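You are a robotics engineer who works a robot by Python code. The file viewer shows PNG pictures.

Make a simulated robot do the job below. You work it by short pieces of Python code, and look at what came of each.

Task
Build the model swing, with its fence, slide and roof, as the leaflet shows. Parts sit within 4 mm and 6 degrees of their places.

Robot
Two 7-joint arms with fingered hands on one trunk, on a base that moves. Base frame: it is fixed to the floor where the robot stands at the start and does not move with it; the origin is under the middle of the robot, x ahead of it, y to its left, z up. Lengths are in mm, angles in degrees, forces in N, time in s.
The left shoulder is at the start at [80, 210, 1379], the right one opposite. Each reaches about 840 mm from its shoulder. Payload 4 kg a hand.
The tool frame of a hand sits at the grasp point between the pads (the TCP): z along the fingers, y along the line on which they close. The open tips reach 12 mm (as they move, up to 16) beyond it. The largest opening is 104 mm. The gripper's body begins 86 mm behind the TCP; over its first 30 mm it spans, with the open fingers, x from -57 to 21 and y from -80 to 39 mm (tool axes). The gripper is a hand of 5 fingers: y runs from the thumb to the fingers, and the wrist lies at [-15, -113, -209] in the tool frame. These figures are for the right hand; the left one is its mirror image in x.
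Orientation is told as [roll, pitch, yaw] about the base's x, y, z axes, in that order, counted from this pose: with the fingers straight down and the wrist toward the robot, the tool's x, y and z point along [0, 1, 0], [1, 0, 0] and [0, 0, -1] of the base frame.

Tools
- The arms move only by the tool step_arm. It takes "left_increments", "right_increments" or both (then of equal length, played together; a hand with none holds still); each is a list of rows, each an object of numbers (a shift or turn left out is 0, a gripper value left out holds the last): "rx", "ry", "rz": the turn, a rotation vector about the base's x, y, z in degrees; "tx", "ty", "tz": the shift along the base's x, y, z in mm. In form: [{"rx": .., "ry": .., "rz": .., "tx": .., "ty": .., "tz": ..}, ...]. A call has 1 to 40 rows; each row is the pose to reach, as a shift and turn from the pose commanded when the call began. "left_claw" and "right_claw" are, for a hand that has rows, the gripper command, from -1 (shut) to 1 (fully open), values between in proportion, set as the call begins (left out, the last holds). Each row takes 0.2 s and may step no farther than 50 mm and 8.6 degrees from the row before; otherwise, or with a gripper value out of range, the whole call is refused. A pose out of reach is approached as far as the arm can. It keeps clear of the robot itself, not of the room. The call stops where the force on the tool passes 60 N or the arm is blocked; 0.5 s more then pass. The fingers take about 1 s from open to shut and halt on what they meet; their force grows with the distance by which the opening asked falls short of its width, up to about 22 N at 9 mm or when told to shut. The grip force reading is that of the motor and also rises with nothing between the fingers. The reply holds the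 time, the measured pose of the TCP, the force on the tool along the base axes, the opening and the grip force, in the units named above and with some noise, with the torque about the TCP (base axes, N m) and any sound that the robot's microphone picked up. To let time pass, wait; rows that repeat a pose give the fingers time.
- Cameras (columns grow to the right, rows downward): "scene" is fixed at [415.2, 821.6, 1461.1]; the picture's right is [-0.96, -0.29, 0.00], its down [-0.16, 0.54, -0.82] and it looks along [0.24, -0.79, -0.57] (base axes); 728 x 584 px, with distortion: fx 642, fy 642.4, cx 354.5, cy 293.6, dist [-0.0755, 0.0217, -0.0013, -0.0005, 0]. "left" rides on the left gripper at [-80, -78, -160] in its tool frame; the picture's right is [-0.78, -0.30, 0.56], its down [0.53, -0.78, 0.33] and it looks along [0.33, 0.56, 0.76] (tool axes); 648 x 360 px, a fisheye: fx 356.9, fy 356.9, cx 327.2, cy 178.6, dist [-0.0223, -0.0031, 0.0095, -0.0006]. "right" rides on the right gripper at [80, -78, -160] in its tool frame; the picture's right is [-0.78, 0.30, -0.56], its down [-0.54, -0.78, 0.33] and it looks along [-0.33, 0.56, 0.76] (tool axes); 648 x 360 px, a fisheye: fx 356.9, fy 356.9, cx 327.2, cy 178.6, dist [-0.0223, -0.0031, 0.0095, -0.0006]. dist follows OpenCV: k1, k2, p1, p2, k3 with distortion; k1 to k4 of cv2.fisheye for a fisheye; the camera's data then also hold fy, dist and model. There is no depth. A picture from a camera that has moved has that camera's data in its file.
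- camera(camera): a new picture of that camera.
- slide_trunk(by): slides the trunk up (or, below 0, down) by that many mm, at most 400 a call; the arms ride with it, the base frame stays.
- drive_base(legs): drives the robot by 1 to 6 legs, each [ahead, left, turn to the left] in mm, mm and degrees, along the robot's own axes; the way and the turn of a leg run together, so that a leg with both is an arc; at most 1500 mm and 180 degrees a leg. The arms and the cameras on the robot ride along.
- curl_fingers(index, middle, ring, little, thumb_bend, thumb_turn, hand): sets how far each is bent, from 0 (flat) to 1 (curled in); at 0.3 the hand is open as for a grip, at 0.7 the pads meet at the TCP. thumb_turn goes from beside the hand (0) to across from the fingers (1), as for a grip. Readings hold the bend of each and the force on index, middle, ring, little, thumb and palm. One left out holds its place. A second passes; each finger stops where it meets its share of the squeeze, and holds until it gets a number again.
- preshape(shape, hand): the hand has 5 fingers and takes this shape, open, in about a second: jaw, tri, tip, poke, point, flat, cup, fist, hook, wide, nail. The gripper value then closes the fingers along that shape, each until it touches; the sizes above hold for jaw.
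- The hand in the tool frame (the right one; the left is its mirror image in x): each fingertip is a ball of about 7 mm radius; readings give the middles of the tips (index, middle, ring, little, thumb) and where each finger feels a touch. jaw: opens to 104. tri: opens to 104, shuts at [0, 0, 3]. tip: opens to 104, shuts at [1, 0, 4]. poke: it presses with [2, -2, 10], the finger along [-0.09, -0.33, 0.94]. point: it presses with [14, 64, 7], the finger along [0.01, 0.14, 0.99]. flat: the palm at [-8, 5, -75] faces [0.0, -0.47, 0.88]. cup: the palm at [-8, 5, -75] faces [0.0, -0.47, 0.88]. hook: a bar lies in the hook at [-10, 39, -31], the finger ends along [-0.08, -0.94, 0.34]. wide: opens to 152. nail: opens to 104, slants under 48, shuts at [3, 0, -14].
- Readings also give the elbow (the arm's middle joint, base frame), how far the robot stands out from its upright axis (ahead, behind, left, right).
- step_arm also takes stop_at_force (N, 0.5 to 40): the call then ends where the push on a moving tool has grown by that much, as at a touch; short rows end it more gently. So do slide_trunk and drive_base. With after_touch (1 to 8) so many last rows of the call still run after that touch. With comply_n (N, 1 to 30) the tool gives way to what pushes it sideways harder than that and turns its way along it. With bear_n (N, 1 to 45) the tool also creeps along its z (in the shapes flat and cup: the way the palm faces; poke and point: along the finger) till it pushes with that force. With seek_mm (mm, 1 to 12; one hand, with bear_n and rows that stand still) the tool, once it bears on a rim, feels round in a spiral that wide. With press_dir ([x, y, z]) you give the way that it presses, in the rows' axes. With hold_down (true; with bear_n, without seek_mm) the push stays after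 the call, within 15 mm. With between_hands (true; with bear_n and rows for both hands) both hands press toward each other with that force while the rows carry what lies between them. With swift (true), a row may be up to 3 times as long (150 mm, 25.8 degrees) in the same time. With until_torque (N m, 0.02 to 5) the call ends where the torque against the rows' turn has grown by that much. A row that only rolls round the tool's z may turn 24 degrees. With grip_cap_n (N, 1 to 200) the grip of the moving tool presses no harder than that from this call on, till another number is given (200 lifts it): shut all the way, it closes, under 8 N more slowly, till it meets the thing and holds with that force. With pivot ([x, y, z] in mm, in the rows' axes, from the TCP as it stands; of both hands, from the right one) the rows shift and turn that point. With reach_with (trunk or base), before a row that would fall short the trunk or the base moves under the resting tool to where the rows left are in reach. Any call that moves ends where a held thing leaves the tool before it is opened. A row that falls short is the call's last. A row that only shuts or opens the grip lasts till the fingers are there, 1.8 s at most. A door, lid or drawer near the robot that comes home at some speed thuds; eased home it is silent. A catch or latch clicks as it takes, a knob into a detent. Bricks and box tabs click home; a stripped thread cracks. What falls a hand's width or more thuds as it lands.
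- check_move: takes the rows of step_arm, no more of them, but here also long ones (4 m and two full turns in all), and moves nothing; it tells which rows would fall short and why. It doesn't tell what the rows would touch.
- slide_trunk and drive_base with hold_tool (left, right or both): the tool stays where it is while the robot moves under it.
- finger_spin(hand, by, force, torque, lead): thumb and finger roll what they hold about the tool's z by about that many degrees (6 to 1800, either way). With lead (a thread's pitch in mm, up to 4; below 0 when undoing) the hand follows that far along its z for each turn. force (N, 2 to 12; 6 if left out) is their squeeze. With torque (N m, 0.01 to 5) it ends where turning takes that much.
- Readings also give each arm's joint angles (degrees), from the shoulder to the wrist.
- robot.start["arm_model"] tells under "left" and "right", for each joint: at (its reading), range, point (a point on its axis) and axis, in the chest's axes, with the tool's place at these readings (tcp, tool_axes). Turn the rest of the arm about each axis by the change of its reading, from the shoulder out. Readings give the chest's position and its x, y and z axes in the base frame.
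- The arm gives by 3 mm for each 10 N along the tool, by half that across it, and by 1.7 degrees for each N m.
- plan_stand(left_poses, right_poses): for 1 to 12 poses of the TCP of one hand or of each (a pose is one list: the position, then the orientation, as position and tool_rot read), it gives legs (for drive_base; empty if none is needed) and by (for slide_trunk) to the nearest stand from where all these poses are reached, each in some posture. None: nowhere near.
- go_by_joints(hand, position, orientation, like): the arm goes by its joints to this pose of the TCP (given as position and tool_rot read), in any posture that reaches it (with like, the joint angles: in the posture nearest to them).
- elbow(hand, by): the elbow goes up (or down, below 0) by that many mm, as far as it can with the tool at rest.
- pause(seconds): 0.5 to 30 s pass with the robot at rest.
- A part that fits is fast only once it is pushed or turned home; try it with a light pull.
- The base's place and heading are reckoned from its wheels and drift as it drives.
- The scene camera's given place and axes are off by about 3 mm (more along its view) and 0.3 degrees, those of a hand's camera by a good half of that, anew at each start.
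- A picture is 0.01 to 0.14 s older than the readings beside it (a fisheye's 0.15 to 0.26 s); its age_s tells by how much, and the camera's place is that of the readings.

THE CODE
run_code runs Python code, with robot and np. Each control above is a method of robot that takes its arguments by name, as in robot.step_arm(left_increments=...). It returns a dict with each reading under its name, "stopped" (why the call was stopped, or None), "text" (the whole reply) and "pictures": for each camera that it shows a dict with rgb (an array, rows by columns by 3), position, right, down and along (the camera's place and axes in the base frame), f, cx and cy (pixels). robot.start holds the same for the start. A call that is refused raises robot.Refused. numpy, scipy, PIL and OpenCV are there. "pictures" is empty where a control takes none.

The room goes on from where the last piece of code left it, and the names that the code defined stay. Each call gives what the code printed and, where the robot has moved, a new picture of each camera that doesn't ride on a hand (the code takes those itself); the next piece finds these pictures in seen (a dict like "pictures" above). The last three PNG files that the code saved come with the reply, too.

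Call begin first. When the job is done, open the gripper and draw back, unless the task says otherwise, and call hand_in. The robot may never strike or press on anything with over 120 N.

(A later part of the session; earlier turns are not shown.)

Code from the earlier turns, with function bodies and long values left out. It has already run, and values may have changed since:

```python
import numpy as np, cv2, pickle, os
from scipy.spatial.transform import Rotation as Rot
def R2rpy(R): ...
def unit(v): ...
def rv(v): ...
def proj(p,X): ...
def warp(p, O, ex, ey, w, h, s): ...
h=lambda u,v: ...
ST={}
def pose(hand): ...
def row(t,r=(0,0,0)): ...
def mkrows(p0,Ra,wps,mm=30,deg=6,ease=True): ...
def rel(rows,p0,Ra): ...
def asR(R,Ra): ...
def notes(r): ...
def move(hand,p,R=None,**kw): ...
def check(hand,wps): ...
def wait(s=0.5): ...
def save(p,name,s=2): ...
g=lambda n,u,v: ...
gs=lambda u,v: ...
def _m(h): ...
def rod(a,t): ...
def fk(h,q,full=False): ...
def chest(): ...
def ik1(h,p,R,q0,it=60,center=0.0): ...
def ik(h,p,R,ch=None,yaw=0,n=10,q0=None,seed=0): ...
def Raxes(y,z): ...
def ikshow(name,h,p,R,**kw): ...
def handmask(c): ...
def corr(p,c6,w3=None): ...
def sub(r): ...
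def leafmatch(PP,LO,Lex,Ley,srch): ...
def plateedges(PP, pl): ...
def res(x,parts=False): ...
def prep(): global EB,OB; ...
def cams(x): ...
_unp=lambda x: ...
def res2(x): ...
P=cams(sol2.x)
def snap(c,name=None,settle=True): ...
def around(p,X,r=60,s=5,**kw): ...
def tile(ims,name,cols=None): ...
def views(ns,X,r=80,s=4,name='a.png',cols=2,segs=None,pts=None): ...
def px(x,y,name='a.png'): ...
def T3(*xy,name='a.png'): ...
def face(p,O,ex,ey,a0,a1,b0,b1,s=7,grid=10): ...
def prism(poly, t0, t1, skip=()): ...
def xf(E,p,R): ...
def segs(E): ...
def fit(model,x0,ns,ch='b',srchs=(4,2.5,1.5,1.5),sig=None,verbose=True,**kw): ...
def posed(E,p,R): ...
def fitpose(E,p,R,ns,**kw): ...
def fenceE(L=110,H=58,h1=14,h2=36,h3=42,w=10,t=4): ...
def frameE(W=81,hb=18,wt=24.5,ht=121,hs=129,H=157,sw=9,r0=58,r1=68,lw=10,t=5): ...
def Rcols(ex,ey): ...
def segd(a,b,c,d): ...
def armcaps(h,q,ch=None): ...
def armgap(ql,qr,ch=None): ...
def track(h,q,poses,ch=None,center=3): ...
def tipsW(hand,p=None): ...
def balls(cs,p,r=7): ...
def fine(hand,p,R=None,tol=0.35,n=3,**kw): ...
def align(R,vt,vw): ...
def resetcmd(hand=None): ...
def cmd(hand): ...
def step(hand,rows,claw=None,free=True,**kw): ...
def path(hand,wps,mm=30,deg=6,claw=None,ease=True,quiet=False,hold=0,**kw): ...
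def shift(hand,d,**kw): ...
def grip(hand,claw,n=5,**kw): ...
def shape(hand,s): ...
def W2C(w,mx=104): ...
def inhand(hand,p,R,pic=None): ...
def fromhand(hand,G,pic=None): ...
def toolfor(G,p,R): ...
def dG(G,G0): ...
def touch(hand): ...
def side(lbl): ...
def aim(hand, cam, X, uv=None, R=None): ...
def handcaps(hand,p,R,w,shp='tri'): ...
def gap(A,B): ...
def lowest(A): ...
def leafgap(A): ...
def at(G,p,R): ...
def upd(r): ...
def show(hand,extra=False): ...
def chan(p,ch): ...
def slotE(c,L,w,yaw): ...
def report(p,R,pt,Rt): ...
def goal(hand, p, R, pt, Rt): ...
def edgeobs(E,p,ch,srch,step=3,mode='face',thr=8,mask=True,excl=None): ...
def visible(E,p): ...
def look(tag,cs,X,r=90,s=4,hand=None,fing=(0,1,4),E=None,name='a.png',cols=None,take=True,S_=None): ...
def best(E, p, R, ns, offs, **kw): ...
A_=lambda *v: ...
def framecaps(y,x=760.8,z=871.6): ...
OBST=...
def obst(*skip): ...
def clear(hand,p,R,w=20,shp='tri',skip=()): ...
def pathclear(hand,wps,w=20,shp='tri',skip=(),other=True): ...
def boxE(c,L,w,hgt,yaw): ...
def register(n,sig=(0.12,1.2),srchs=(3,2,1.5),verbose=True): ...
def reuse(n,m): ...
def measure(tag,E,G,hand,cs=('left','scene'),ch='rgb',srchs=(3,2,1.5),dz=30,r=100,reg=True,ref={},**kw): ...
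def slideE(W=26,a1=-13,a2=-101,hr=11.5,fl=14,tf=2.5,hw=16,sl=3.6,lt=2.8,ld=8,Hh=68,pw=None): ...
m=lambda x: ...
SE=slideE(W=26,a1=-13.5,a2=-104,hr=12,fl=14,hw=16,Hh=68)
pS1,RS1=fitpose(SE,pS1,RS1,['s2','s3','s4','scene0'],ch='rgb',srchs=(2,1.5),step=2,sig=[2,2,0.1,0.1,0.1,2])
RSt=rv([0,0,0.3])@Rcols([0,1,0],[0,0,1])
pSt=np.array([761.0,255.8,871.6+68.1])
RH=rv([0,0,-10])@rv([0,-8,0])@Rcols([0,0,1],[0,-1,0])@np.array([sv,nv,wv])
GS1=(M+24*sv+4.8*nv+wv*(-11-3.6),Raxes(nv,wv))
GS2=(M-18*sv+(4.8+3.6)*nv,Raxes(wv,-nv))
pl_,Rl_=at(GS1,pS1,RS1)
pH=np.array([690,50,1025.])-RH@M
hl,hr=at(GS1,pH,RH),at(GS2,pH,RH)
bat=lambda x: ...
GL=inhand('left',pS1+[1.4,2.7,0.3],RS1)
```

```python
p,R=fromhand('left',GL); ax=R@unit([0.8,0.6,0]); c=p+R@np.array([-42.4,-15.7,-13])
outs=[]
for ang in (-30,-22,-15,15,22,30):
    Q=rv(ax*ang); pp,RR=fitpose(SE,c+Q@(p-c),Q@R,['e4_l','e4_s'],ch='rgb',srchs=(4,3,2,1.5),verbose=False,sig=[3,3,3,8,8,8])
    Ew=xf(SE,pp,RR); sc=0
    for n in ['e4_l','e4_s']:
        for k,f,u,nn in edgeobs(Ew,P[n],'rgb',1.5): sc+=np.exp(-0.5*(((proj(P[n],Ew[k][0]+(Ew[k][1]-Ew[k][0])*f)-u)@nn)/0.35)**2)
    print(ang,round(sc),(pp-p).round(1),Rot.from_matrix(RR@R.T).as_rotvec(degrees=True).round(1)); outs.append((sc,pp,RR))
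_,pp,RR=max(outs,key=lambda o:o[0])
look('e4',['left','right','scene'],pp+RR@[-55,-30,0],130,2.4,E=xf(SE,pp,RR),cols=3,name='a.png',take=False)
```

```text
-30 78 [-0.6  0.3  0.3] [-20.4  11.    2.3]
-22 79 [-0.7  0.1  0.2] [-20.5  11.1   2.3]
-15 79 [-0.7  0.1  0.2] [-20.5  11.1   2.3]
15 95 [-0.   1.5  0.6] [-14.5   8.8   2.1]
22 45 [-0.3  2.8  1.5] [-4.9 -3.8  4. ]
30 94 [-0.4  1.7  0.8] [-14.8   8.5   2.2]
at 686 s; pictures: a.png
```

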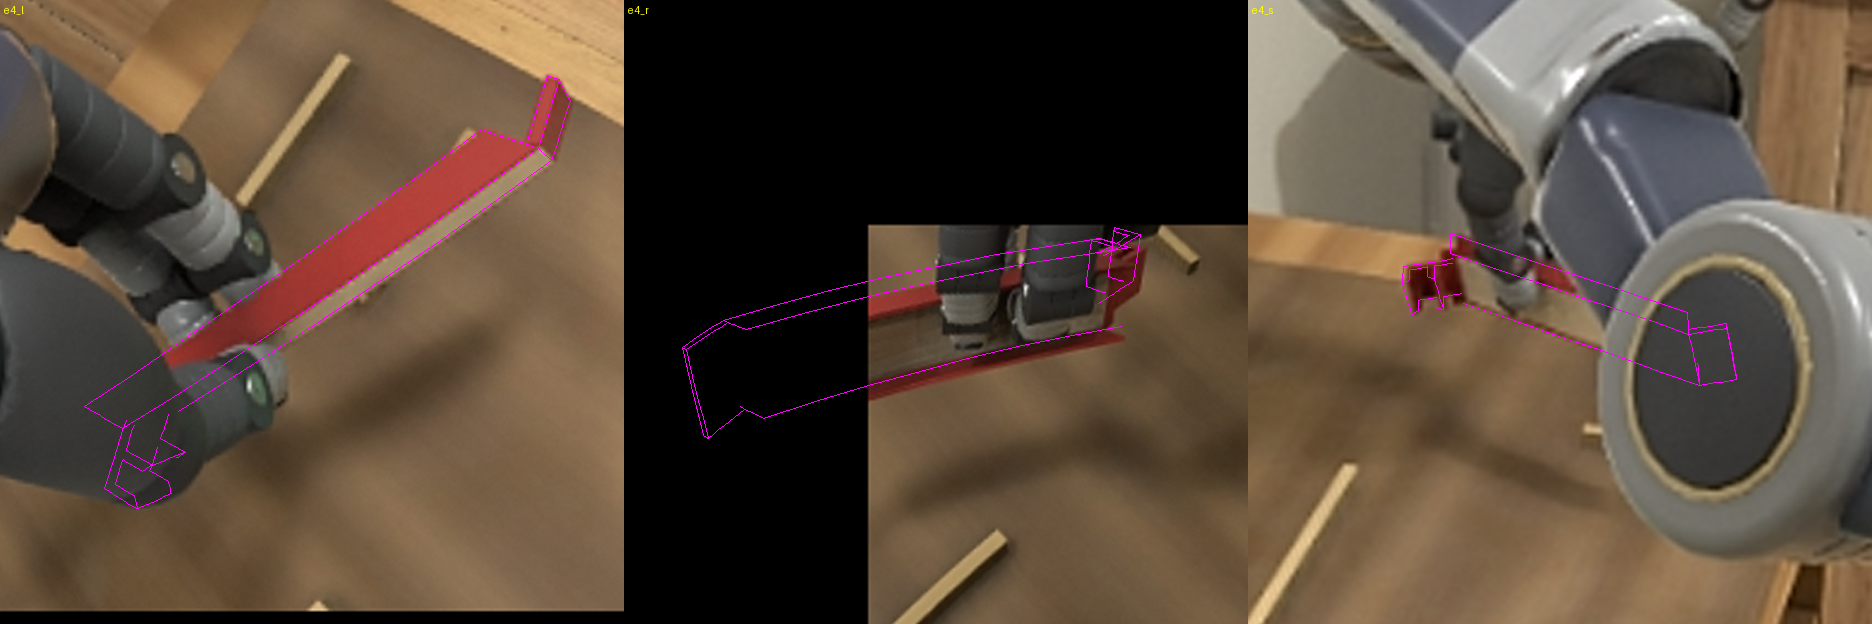

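```python
GL=inhand('left',pp,RR)
hl=toolfor(GL,pH,RH); hr=at(GS2,pH,RH)
print(hl[0],R2rpy(hl[1]),hr[0],R2rpy(hr[1]))
print('hand gap',gap(handcaps('left',*hl,3),handcaps('right',*hr,42)), 'approach',[gap(handcaps('left',*hl,3),handcaps('right',hr[0]-hr[1][:,2]*d,hr[1],42)) for d in (20,50,100)])
p0,R0_=cmd('left')
wl=[(p0+[0,20,30],R0_),hl]
check('left',wl); pathclear('left',wl,3)
ql,mg,er=track('left',ST['left_joint angles'],wl); print(ql.round(),mg,er)
wr=[(hr[0]-hr[1][:,2]*100,hr[1]),hr]
check('right',wr)
qr,mg,er=track('right',ST['right_joint angles'],wr); print(qr.round(),mg,er,armgap(ql,qr))
tS=at(GS2,pSt,RSt); print(tS[0],R2rpy(tS[1]))
qr2,mg,er=track('right',qr,[(tS[0]+[0,-40,40],tS[1]),tS]); print(qr2.round(),mg,er)
print(clear('right',*tS,24), leafgap(handcaps('right',*tS,24)), leafgap(handcaps('right',*hr,42)), leafgap(handcaps('left',*hl,3)))
```

```text
[ 677.7   44.1 1046.8] [100.1  -0.4 -83.2] [ 691.    41.3 1007.2] [ 90.  -8. -10.]
hand gap (np.float64(6.5), 'ix2', 'th2') approach [(np.float64(10.5), 'ix2', 'th1'), (np.float64(14.5), 'ix2', 'th0'), (np.float64(49.5), 'ix2', 'th0')]
every row is in reach
left fingertips at the last pose, as now bent (base frame): [[684.0, 39.0, 1038.0], [680.0, 41.0, 1056.0], [608.0, 40.0, 1059.0], [601.0, 40.0, 1070.0], [678.0, 53.0, 1046.0]]
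least gap (np.float64(86.9), 'cam', 'roof', [678.0, 44.0, 1047.0]) lowest (np.float64(916.7), 'cam')
[  7.  16. -59. 109. -45. -31. -44.] 22.542475160890035 2.4490543551698474e-13
every row is in reach
right fingertips at the last pose, as now bent (base frame): [[718.0, 40.0, 1020.0], [721.0, 40.0, 1002.0], [677.0, -14.0, 981.0], [677.0, -20.0, 970.0], [661.0, 49.0, 1003.0]]
[ -8.   8.  20. 100.  81. -56.  12.] 2.4556543425579918 2.898457019905882e-13 102.33451613943382
[761.4 177.6 901.6] [36.9  0.   0.3]
[-18.  35.  -1.  81.  17. -69.  32.] 37.55996173745274 2.530170748793361e-13
((np.float64(57.6), 'ix0', 'leg255'), (np.float64(885.9), 'md0')) (np.float64(69.8), 'md2') (np.float64(172.9), 'md2') (np.float64(235.9), 'ix0')
at 686 s; pictures: scene
```

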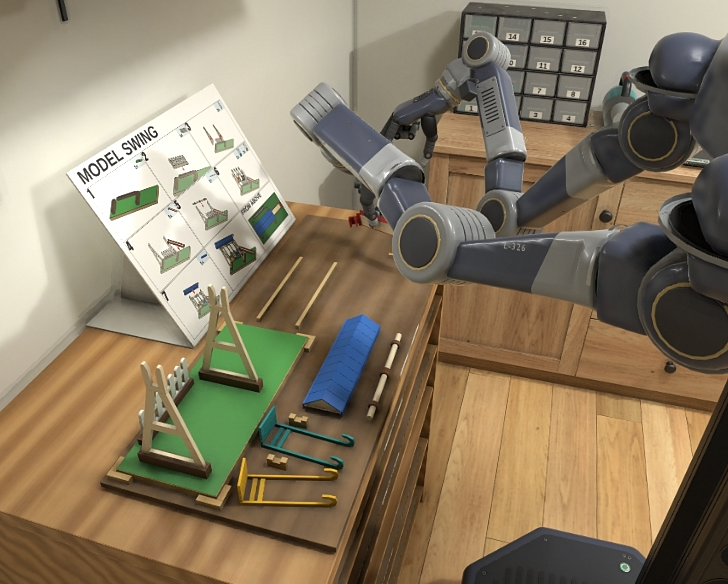

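```python
OBST['frameR']=framecaps(255.8); OPEN=[]
def armclear(h,q,ch=None):
    C=[(a,b,r,'arm%d'%i) for i,(a,b,r) in enumerate(armcaps(h,q,ch))]
    tg=[]
    for a,b,r,n in C:
        for f in np.linspace(0,1,9):
            X=a+(b-a)*f; dx=max(0,535-X[0]); dz=max(0,X[2]-862); tg.append((round(np.hypot(dx,dz)-r,1),n))
    return gap(C,obst()),min(tg)
print(armclear('left',ql),armclear('right',qr),armclear('right',qr2))
path('left',wl,mm=20,deg=5); show('left',True)
pathclear('right',wr[:1],42)
```

```text
((np.float64(81.9), 'arm3', 'roof'), (np.float64(52.9), 'arm3')) ((np.float64(145.5), 'arm2', 'roof'), (np.float64(58.2), 'arm1')) ((np.float64(96.3), 'arm2', 'roof'), (np.float64(65.8), 'arm1'))
left pos [679.0, 43.0, 1046.9] rot [99.9, -0.3, -83.4] F [0.5, 0.5, -0.9] w 1.5 gf 12.3 ff [4.8, 5.9, 0.0, 0.0, 9.5, 0.0] 
   touch [[-8.2, 3.0, -2.5], [9.4, -0.7, 3.6], None, None, [0.4, -5.1, 0.1]] tips [[-9.0, 5.1, 2.6], [10.1, 2.9, 4.1], [0.9, -8.5, 1.9]]
   err [ 1.3 -1.1  0.1] 0.4 deg
left pos [679.0, 43.0, 1046.9] rot [99.9, -0.3, -83.4] F [0.5, 0.5, -0.9] w 1.5 gf 12.3 ff [4.8, 5.9, 0.0, 0.0, 9.5, 0.0] 
   touch [[-8.2, 3.0, -2.5], [9.4, -0.7, 3.6], None, None, [0.4, -5.1, 0.1]] tips [[-9.0, 5.1, 2.6], [10.1, 2.9, 4.1], [0.9, -8.5, 1.9]]
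   q [2.4, 14.7, -53.0, 108.9, -42.4, -30.2, -47.9] elbow [312.8, 349.0, 869.1] chest [173.0, 118.9, 1164.3]
least gap (np.float64(35.0), 'th0', 'ix2', [674.0, -57.0, 1007.0]) lowest (np.float64(932.6), 'wrist')
at 693 s; pictures: scene
```

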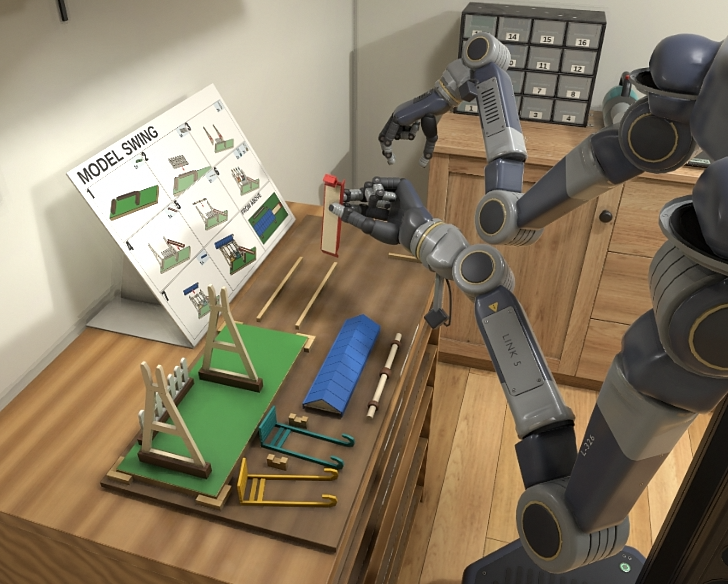

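```python
path('right',wr[:1],mm=30,deg=6,claw=W2C(42)); show('right',True)
p,R=fromhand('left',GL)
look('e5',['left','right','scene'],p+R@[-55,-30,0],130,2.4,E=xf(SE,p,R),cols=3,name='b.png')
p,R=fitpose(SE,p,R,['e5_l','e5_r','e5_s'],ch='rgb',srchs=(5,3,2,1.5))
look('e5',['left','right','scene'],p+R@[-55,-30,0],120,3.4,E=xf(SE,p,R),cols=2,name='a.png',take=False)
```

```text
right pos [673.3, -56.2, 1006.1] rot [89.9, -8.1, -9.6] F [-0.5, 0.4, 0.2] w 40.8 gf 0.0 ff [0.0, 0.0, 0.1, 0.0, 0.1, 0.0] 
   err [-0.3  1.  -1.1] 0.4 deg
right pos [673.3, -56.2, 1006.1] rot [89.9, -8.1, -9.6] F [-0.5, 0.4, 0.2] w 40.8 gf 0.0 ff [0.0, 0.0, 0.1, 0.0, 0.1, 0.0] 
   q [5.4, 12.0, 27.6, 97.1, 85.0, -76.8, 10.5] elbow [294.3, -84.5, 865.5] chest [172.4, 118.3, 1164.1]
fit [1.11, -1.44, 1.44, -0.43, 3.78, 3.09] 
  sd [0.08, 0.1, 0.08, 0.06, 0.06, 0.2] {'e5_l': (90, 0.27), 'e5_r': (137, 0.35), 'e5_s': (190, 0.33)}
at 699 s; pictures: scene, b.png, a.png
```

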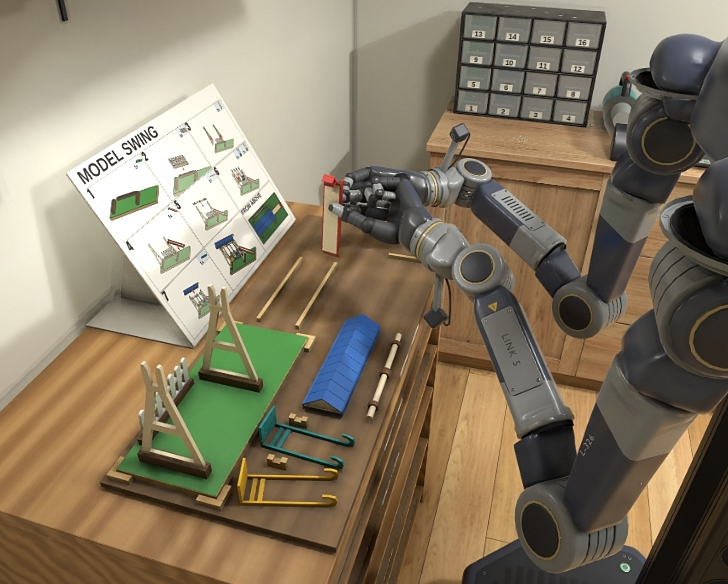

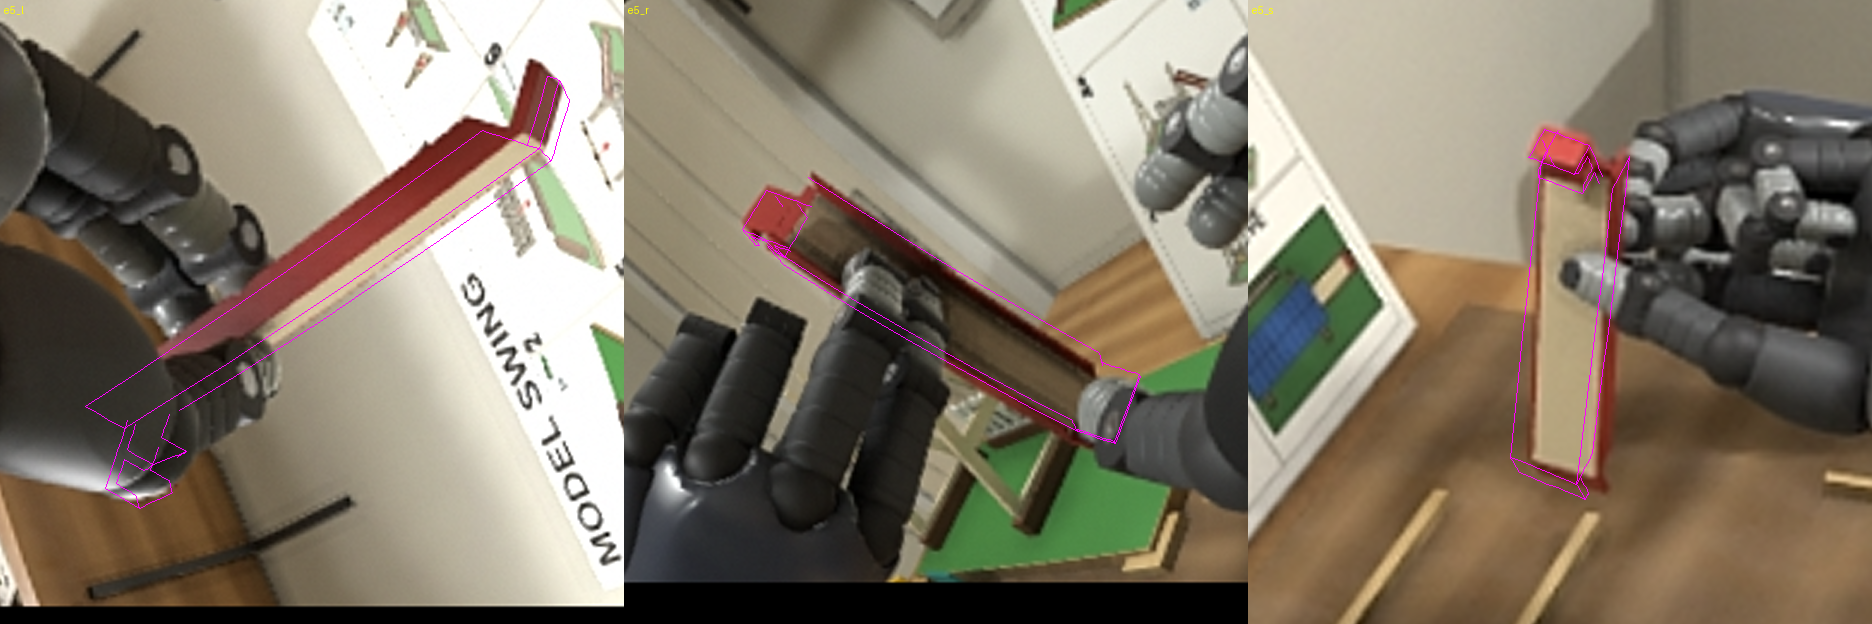

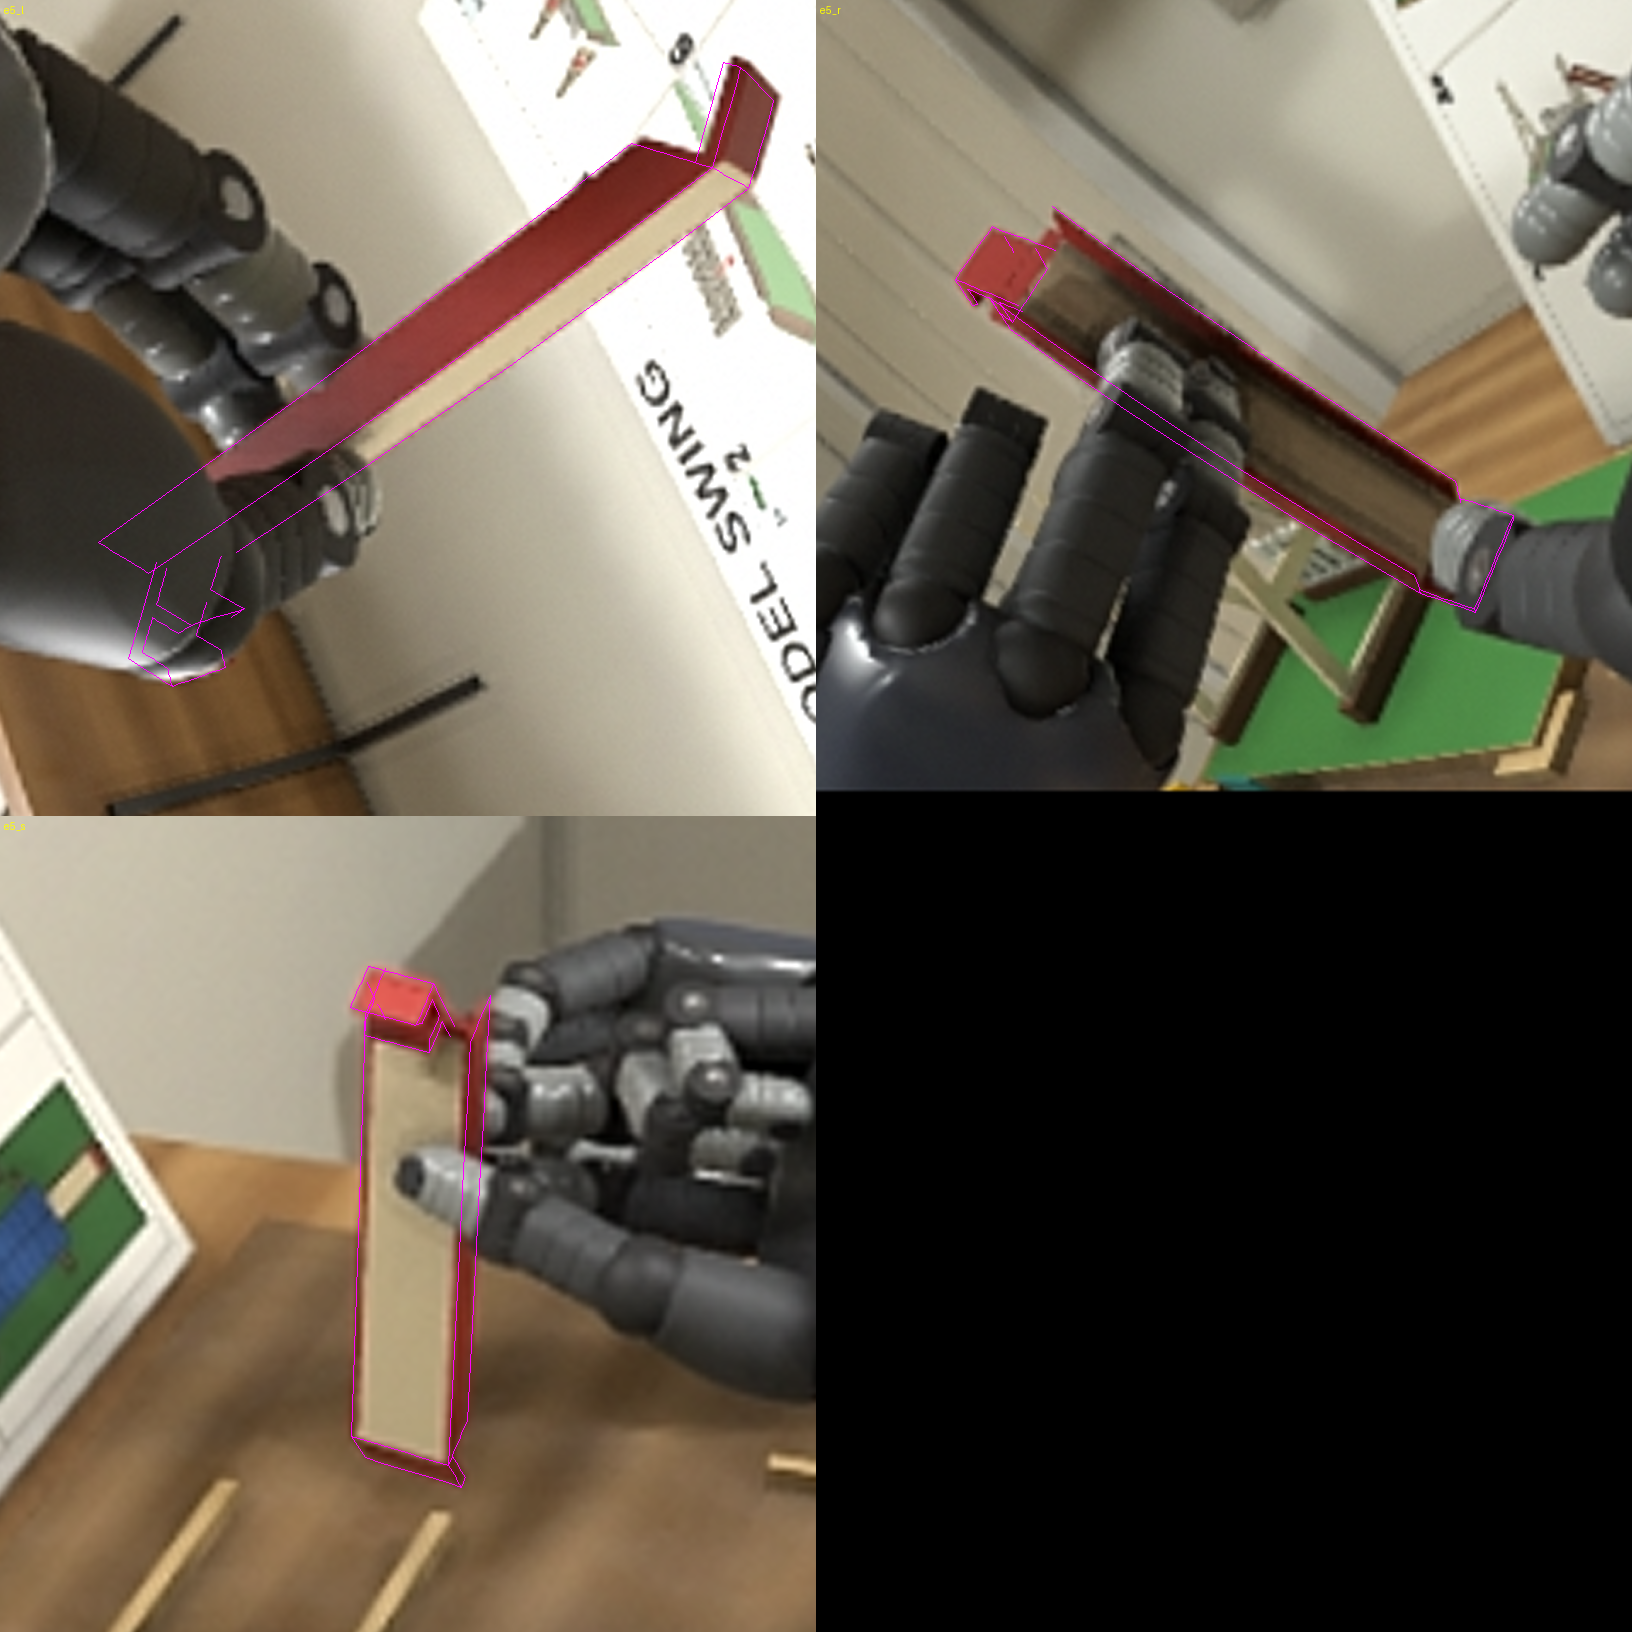

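```python
GL=inhand('left',p,R); pS2,RS2=p,R
hr=at(GS2,p,R); print(hr[0],R2rpy(hr[1]))
print('hand gap',[gap(handcaps('left',*pose('left'),3),handcaps('right',hr[0]-hr[1][:,2]*d,hr[1],42)) for d in (0,20,50,100)])
move('right',hr[0]-hr[1][:,2]*25,hr[1],mm=15)
wait(0.5)
for c in ('left','right','scene'): snap(c,'e6_'+c[0],False)
p,R=fitpose(SE,pS2,RS2,['e6_l','e6_r','e6_s'],ch='rgb',srchs=(3,2,1.5))
pr_,Rr_=fitpose(SE,p,R,['e6_r'],ch='rgb',srchs=(3,2,1.5),sig=[1,1,1,0.2,0.2,0.2])
look('e6',['left','right','scene'],p+R@[-65,-35,0],100,3.1,hand='right',E=xf(SE,p,R),cols=3,name='a.png',take=False)
```

```text
[ 687.3   38.8 1007.4] [88.9 -4.1 -7.1]
hand gap [(np.float64(4.4), 'ix2', 'th2'), (np.float64(6.6), 'ix2', 'th1'), (np.float64(12.8), 'ix2', 'th0'), (np.float64(52.0), 'ix2', 'th0')]
right pos [685.2, 13.1, 1006.9] rot [88.7, -3.9, -7.3] F [-0.2, -0.3, 0.2] w 40.8 gf 0.0 ff [0.0, 0.1, 0.0, 0.0, 0.0, 0.0] 
   err [ 1.1 -0.9 -1. ] 0.3 deg
fit [0.5, 0.69, -0.36, -0.99, 0.39, -0.08] 
  sd [0.06, 0.09, 0.09, 0.06, 0.05, 0.14] {'e6_l': (97, 0.24), 'e6_r': (113, 0.23), 'e6_s': (178, 0.35)}
fit [0.79, 1.39, 0.25, -0.02, -0.0, 0.07] 
  sd [0.25, 0.42, 0.09, 0.17, 0.11, 0.18] {'e6_r': (111, 0.13)}
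at 702 s; pictures: scene, a.png
```

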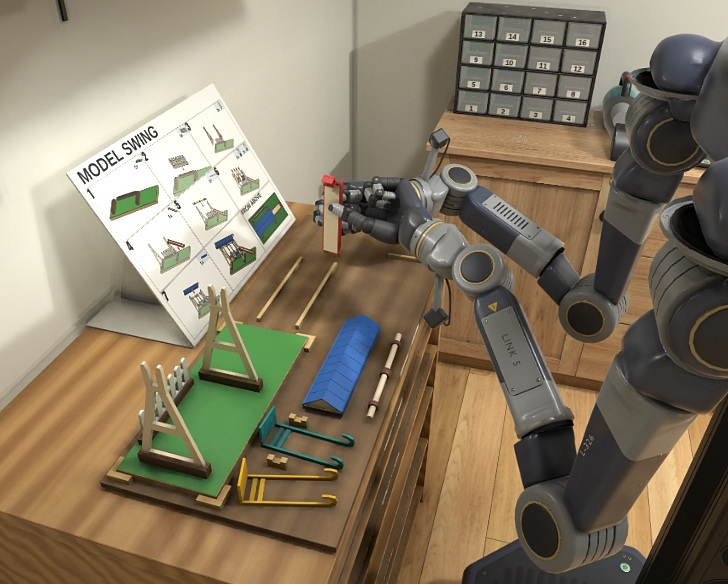

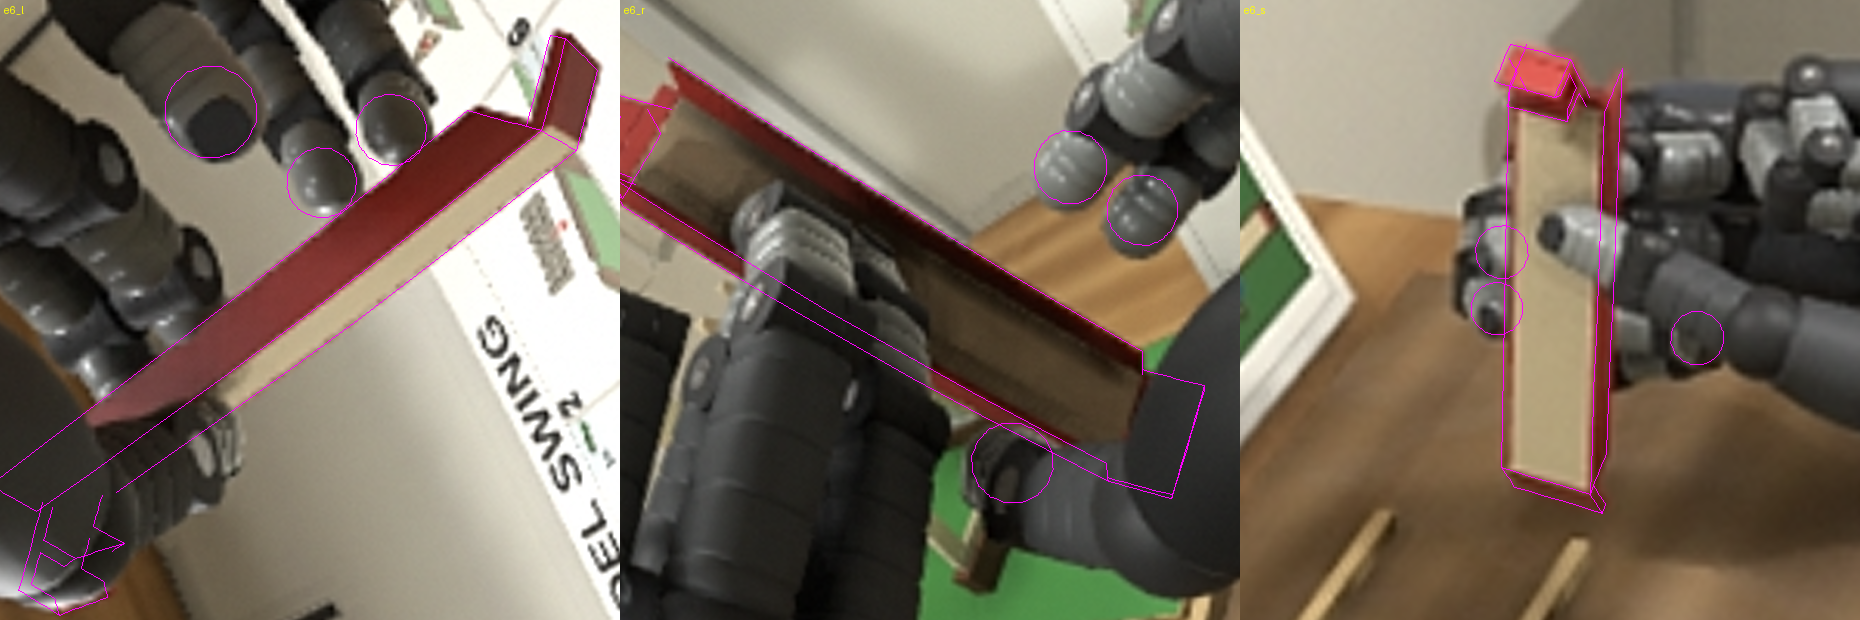

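```python
hr=at(GS2,(p+pr_)/2+0.25*(pr_-p),R)
r=move('right',hr[0]+hr[1][:,2]*0.3,hr[1],mm=5,stop_at_force=3)
wait(0.5)
for c in ('left','right','scene'): snap(c,'e7_'+c[0],False)
p,R=fitpose(SE,p,R,['e7_l','e7_r','e7_s'],ch='rgb',srchs=(3,2,1.5))
pr_,Rr_=fitpose(SE,p,R,['e7_r'],ch='rgb',srchs=(3,2,1.5),sig=[1,1,1,0.2,0.2,0.2])
def tipsInSlide(hand,p,R):
    t=(tipsW(hand)[[0,1,4]]-p)@R; o=np.array([-13.5,0,0]); s_=unit([90.5,68,0]); n_=np.array([-s_[1],s_[0],0])
    print('tips along,above underside,across',np.c_[(t-o)@s_,(t-o)@n_,t[:,2]].round(1).tolist())
tipsInSlide('right',p,R); tipsInSlide('right',pr_,Rr_)
look('e7',['left','right','scene'],p+R@[-65,-35,0],100,3.1,hand='right',E=xf(SE,p,R),cols=3,name='a.png',take=False)
```

```text
right pos [685.7, 38.7, 1006.4] rot [87.9, -3.8, -7.2] F [-1.1, 0.0, 0.0] w 40.8 gf 0.1 ff [0.1, 0.0, 0.1, 0.1, 0.2, 0.0] 
   err [-2.1 -0.7 -1.2] 0.1 deg
fit [0.77, -0.3, -1.55, 0.06, 0.84, -0.17] 
  sd [0.07, 0.09, 0.05, 0.06, 0.06, 0.14] {'e7_l': (104, 0.3), 'e7_r': (96, 0.6), 'e7_s': (189, 0.51)}
fit [1.31, 2.11, 0.52, 0.02, -0.05, 1.02] 
  sd [0.23, 0.33, 0.08, 0.17, 0.12, 0.21] {'e7_r': (105, 0.11)}
tips along,above underside,across [[-64.7, 3.9, 26.4], [-82.3, 3.7, 27.7], [-75.1, 4.3, -30.6]]
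tips along,above underside,across [[-65.3, 6.7, 25.0], [-82.8, 6.6, 26.2], [-75.6, 6.1, -32.1]]
at 705 s; pictures: scene, a.png
```

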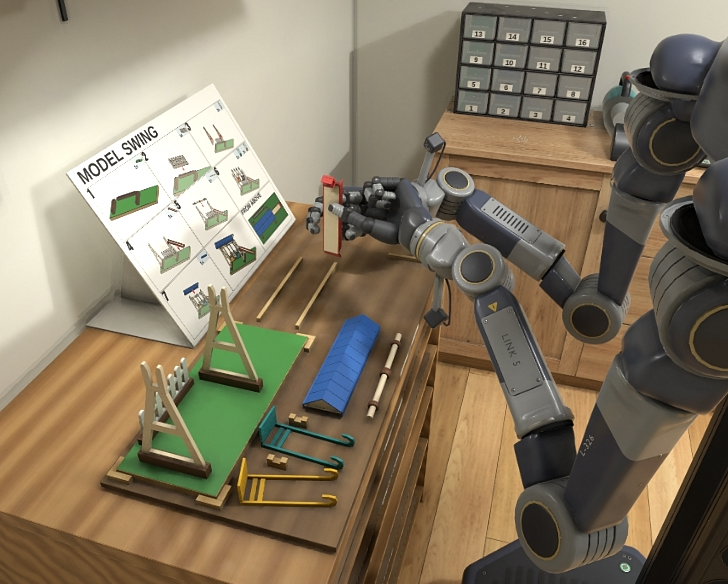

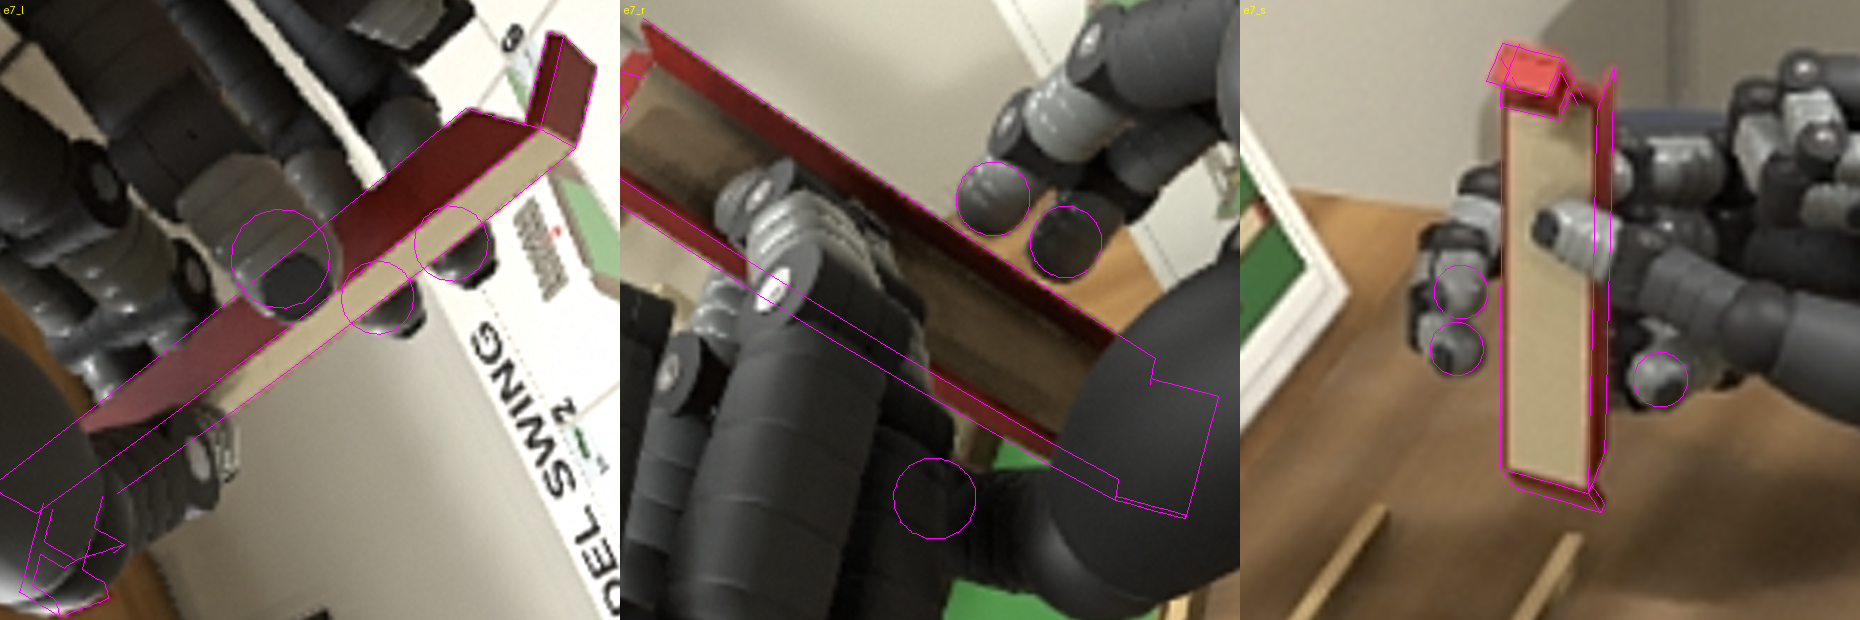

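```python
move('right',cmd('right')[0]+R[:,2]*1.2-hr[1][:,2]*0.3,None,mm=2)
grip('right',-1,8,grip_cap_n=7); grip('right',-1,4,grip_cap_n=12); show('left')
look('e8',['left','right','scene'],p+R@[-65,-35,0],100,3.1,hand='right',E=xf(SE,p,R),cols=3,name='a.png')
```

```text
right pos [688.0, 38.6, 1006.6] rot [87.9, -3.8, -7.2] F [0.0, 0.1, 0.4] w 40.8 gf 0.1 ff [0.0, 0.0, 0.0, 0.1, 0.1, 0.0] 
   err [-0.3 -0.1 -0.7] 0.1 deg
right pos [687.8, 38.7, 1006.5] rot [87.9, -3.8, -7.2] F [0.3, 0.6, -0.7] w 21.7 gf 6.9 ff [3.6, 3.6, 0.1, 0.0, 7.1, 0.1] 
   touch [[8.9, 13.1, 3.5], [-7.8, 11.9, 3.7], None, None, [-0.1, -14.0, 2.4]] tips [[9.3, 16.7, 4.0], [-8.3, 16.9, 3.7], [0.9, -18.5, 3.5]]
right pos [687.8, 38.6, 1006.7] rot [87.9, -3.8, -7.2] F [0.6, -1.0, 0.1] w 20.2 gf 12.1 ff [6.0, 5.1, 0.1, 0.0, 11.1, 0.0] 
   touch [[8.4, 12.7, 3.9], [-9.3, 11.6, 4.1], None, None, [-0.7, -14.3, 3.1]] tips [[9.3, 16.7, 4.0], [-9.2, 16.7, 4.5], [0.3, -18.9, 3.3]]
left pos [677.7, 43.7, 1045.9] rot [99.9, -0.4, -83.5] F [0.3, 0.4, -0.3] w 0.6 gf 11.8 ff [4.3, 6.7, 0.0, 0.0, 9.8, 0.1] 
   touch [[-8.6, 3.1, -1.2], [8.0, -0.8, 3.0], None, None, [0.6, -4.3, 0.8]] tips [[-8.0, 5.3, 4.2], [7.8, 3.1, 4.0], [0.0, -9.2, 1.9]]
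at 709 s; pictures: scene, a.png
```

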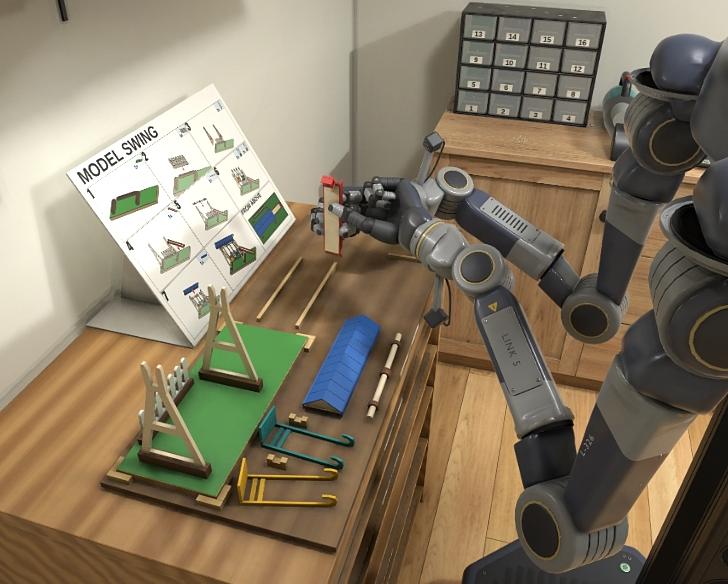

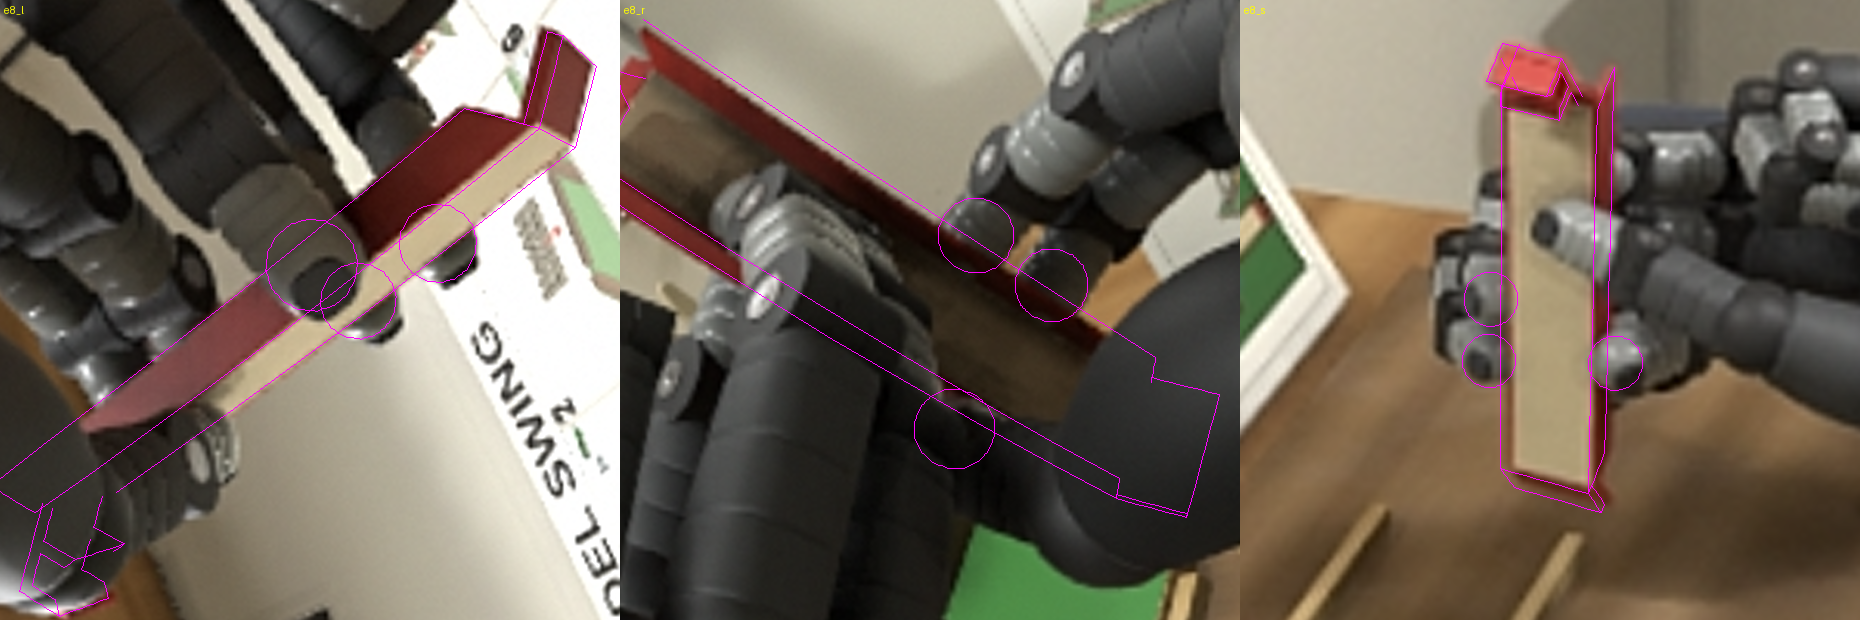

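```python
pL,RL_=cmd('left')
d=unit(-RL_[:,2]-R[:,2])
print([gap(handcaps('left',pL+d*s_,RL_,23),handcaps('right',*pose('right'),20)) for s_ in (0,10,20,40)])
grip('left',W2C(23),6); show('right')
move('left',pL+d*25,None,mm=6,stop_at_force=3); show('right')
move('left',pL+d*60+[0,30,0],None,mm=15)
wait(0.5)
for c in ('left','right','scene'): snap(c,'e9_'+c[0],False)
p,R=fitpose(SE,p,R,['e9_l','e9_r','e9_s'],ch='rgb',srchs=(4,3,2,1.5))
tipsInSlide('right',p,R)
look('e9',['left','right','scene'],p+R@[-45,-25,0],120,3.4,hand='right',E=xf(SE,p,R),cols=2,name='a.png',take=False)
GR=inhand('right',p,R); dG(GR,(-GS2[1].T@GS2[0],GS2[1].T))
```

```text
[(np.float64(2.7), 'ix2', 'th2'), (np.float64(3.1), 'ix2', 'th2'), (np.float64(5.8), 'ix2', 'th2'), (np.float64(12.2), 'ix1', 'th2')]
left pos [677.6, 43.6, 1045.9] rot [99.9, -0.4, -83.5] F [-0.1, 0.3, 0.8] w 24.2 gf 0.1 ff [0.1, 0.0, 0.0, 0.0, 0.0, 0.1] 
right pos [687.8, 38.7, 1006.6] rot [87.9, -3.8, -7.2] F [1.1, -0.4, -0.3] w 20.5 gf 11.8 ff [6.5, 4.9, 0.0, 0.0, 11.3, 0.0] 
   touch [[8.4, 13.2, 4.8], [-8.9, 12.4, 4.7], None, None, [1.1, -13.8, 3.0]] tips [[8.4, 17.4, 3.9], [-9.2, 16.7, 4.5], [0.7, -18.9, 3.5]]
left pos [652.6, 45.3, 1043.5] rot [99.9, -0.4, -83.5] F [-0.7, -1.3, -0.6] w 24.2 gf 0.0 ff [0.0, 0.0, 0.0, 0.1, 0.0, 0.1] 
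   err [-0.7  1.5 -0.5] 0.3 deg
right pos [687.7, 38.6, 1006.6] rot [87.9, -3.8, -7.2] F [-0.4, -0.5, 0.9] w 20.0 gf 11.7 ff [6.3, 5.3, 0.1, 0.1, 11.5, 0.0] 
   touch [[8.4, 11.8, 3.7], [-9.2, 11.6, 4.2], None, None, [-1.0, -14.5, 3.3]] tips [[8.4, 17.4, 3.9], [-9.2, 16.7, 4.5], [0.0, -19.3, 2.3]]
left pos [618.4, 72.2, 1037.5] rot [99.8, -0.4, -83.4] F [1.0, -0.5, -0.5] w 24.2 gf 0.1 ff [0.0, 0.0, 0.0, 0.0, 0.0, 0.0] 
   err [-0.2 -1.8 -2.5] 0.2 deg
fit [1.22, 2.73, -0.28, -0.59, 1.07, 0.58] 
  sd [0.07, 0.08, 0.07, 0.05, 0.06, 0.14] {'e9_l': (133, 0.61), 'e9_r': (108, 0.13), 'e9_s': (170, 0.71)}
tips along,above underside,across [[-64.8, 5.7, 18.6], [-82.4, 4.8, 18.4], [-74.3, 6.8, -17.8]]
in-hand change: shift [-1.1  1.   2. ] turn (tool axes) [ 0.6 -0.8  1.8]
at 716 s; pictures: scene, a.png
```

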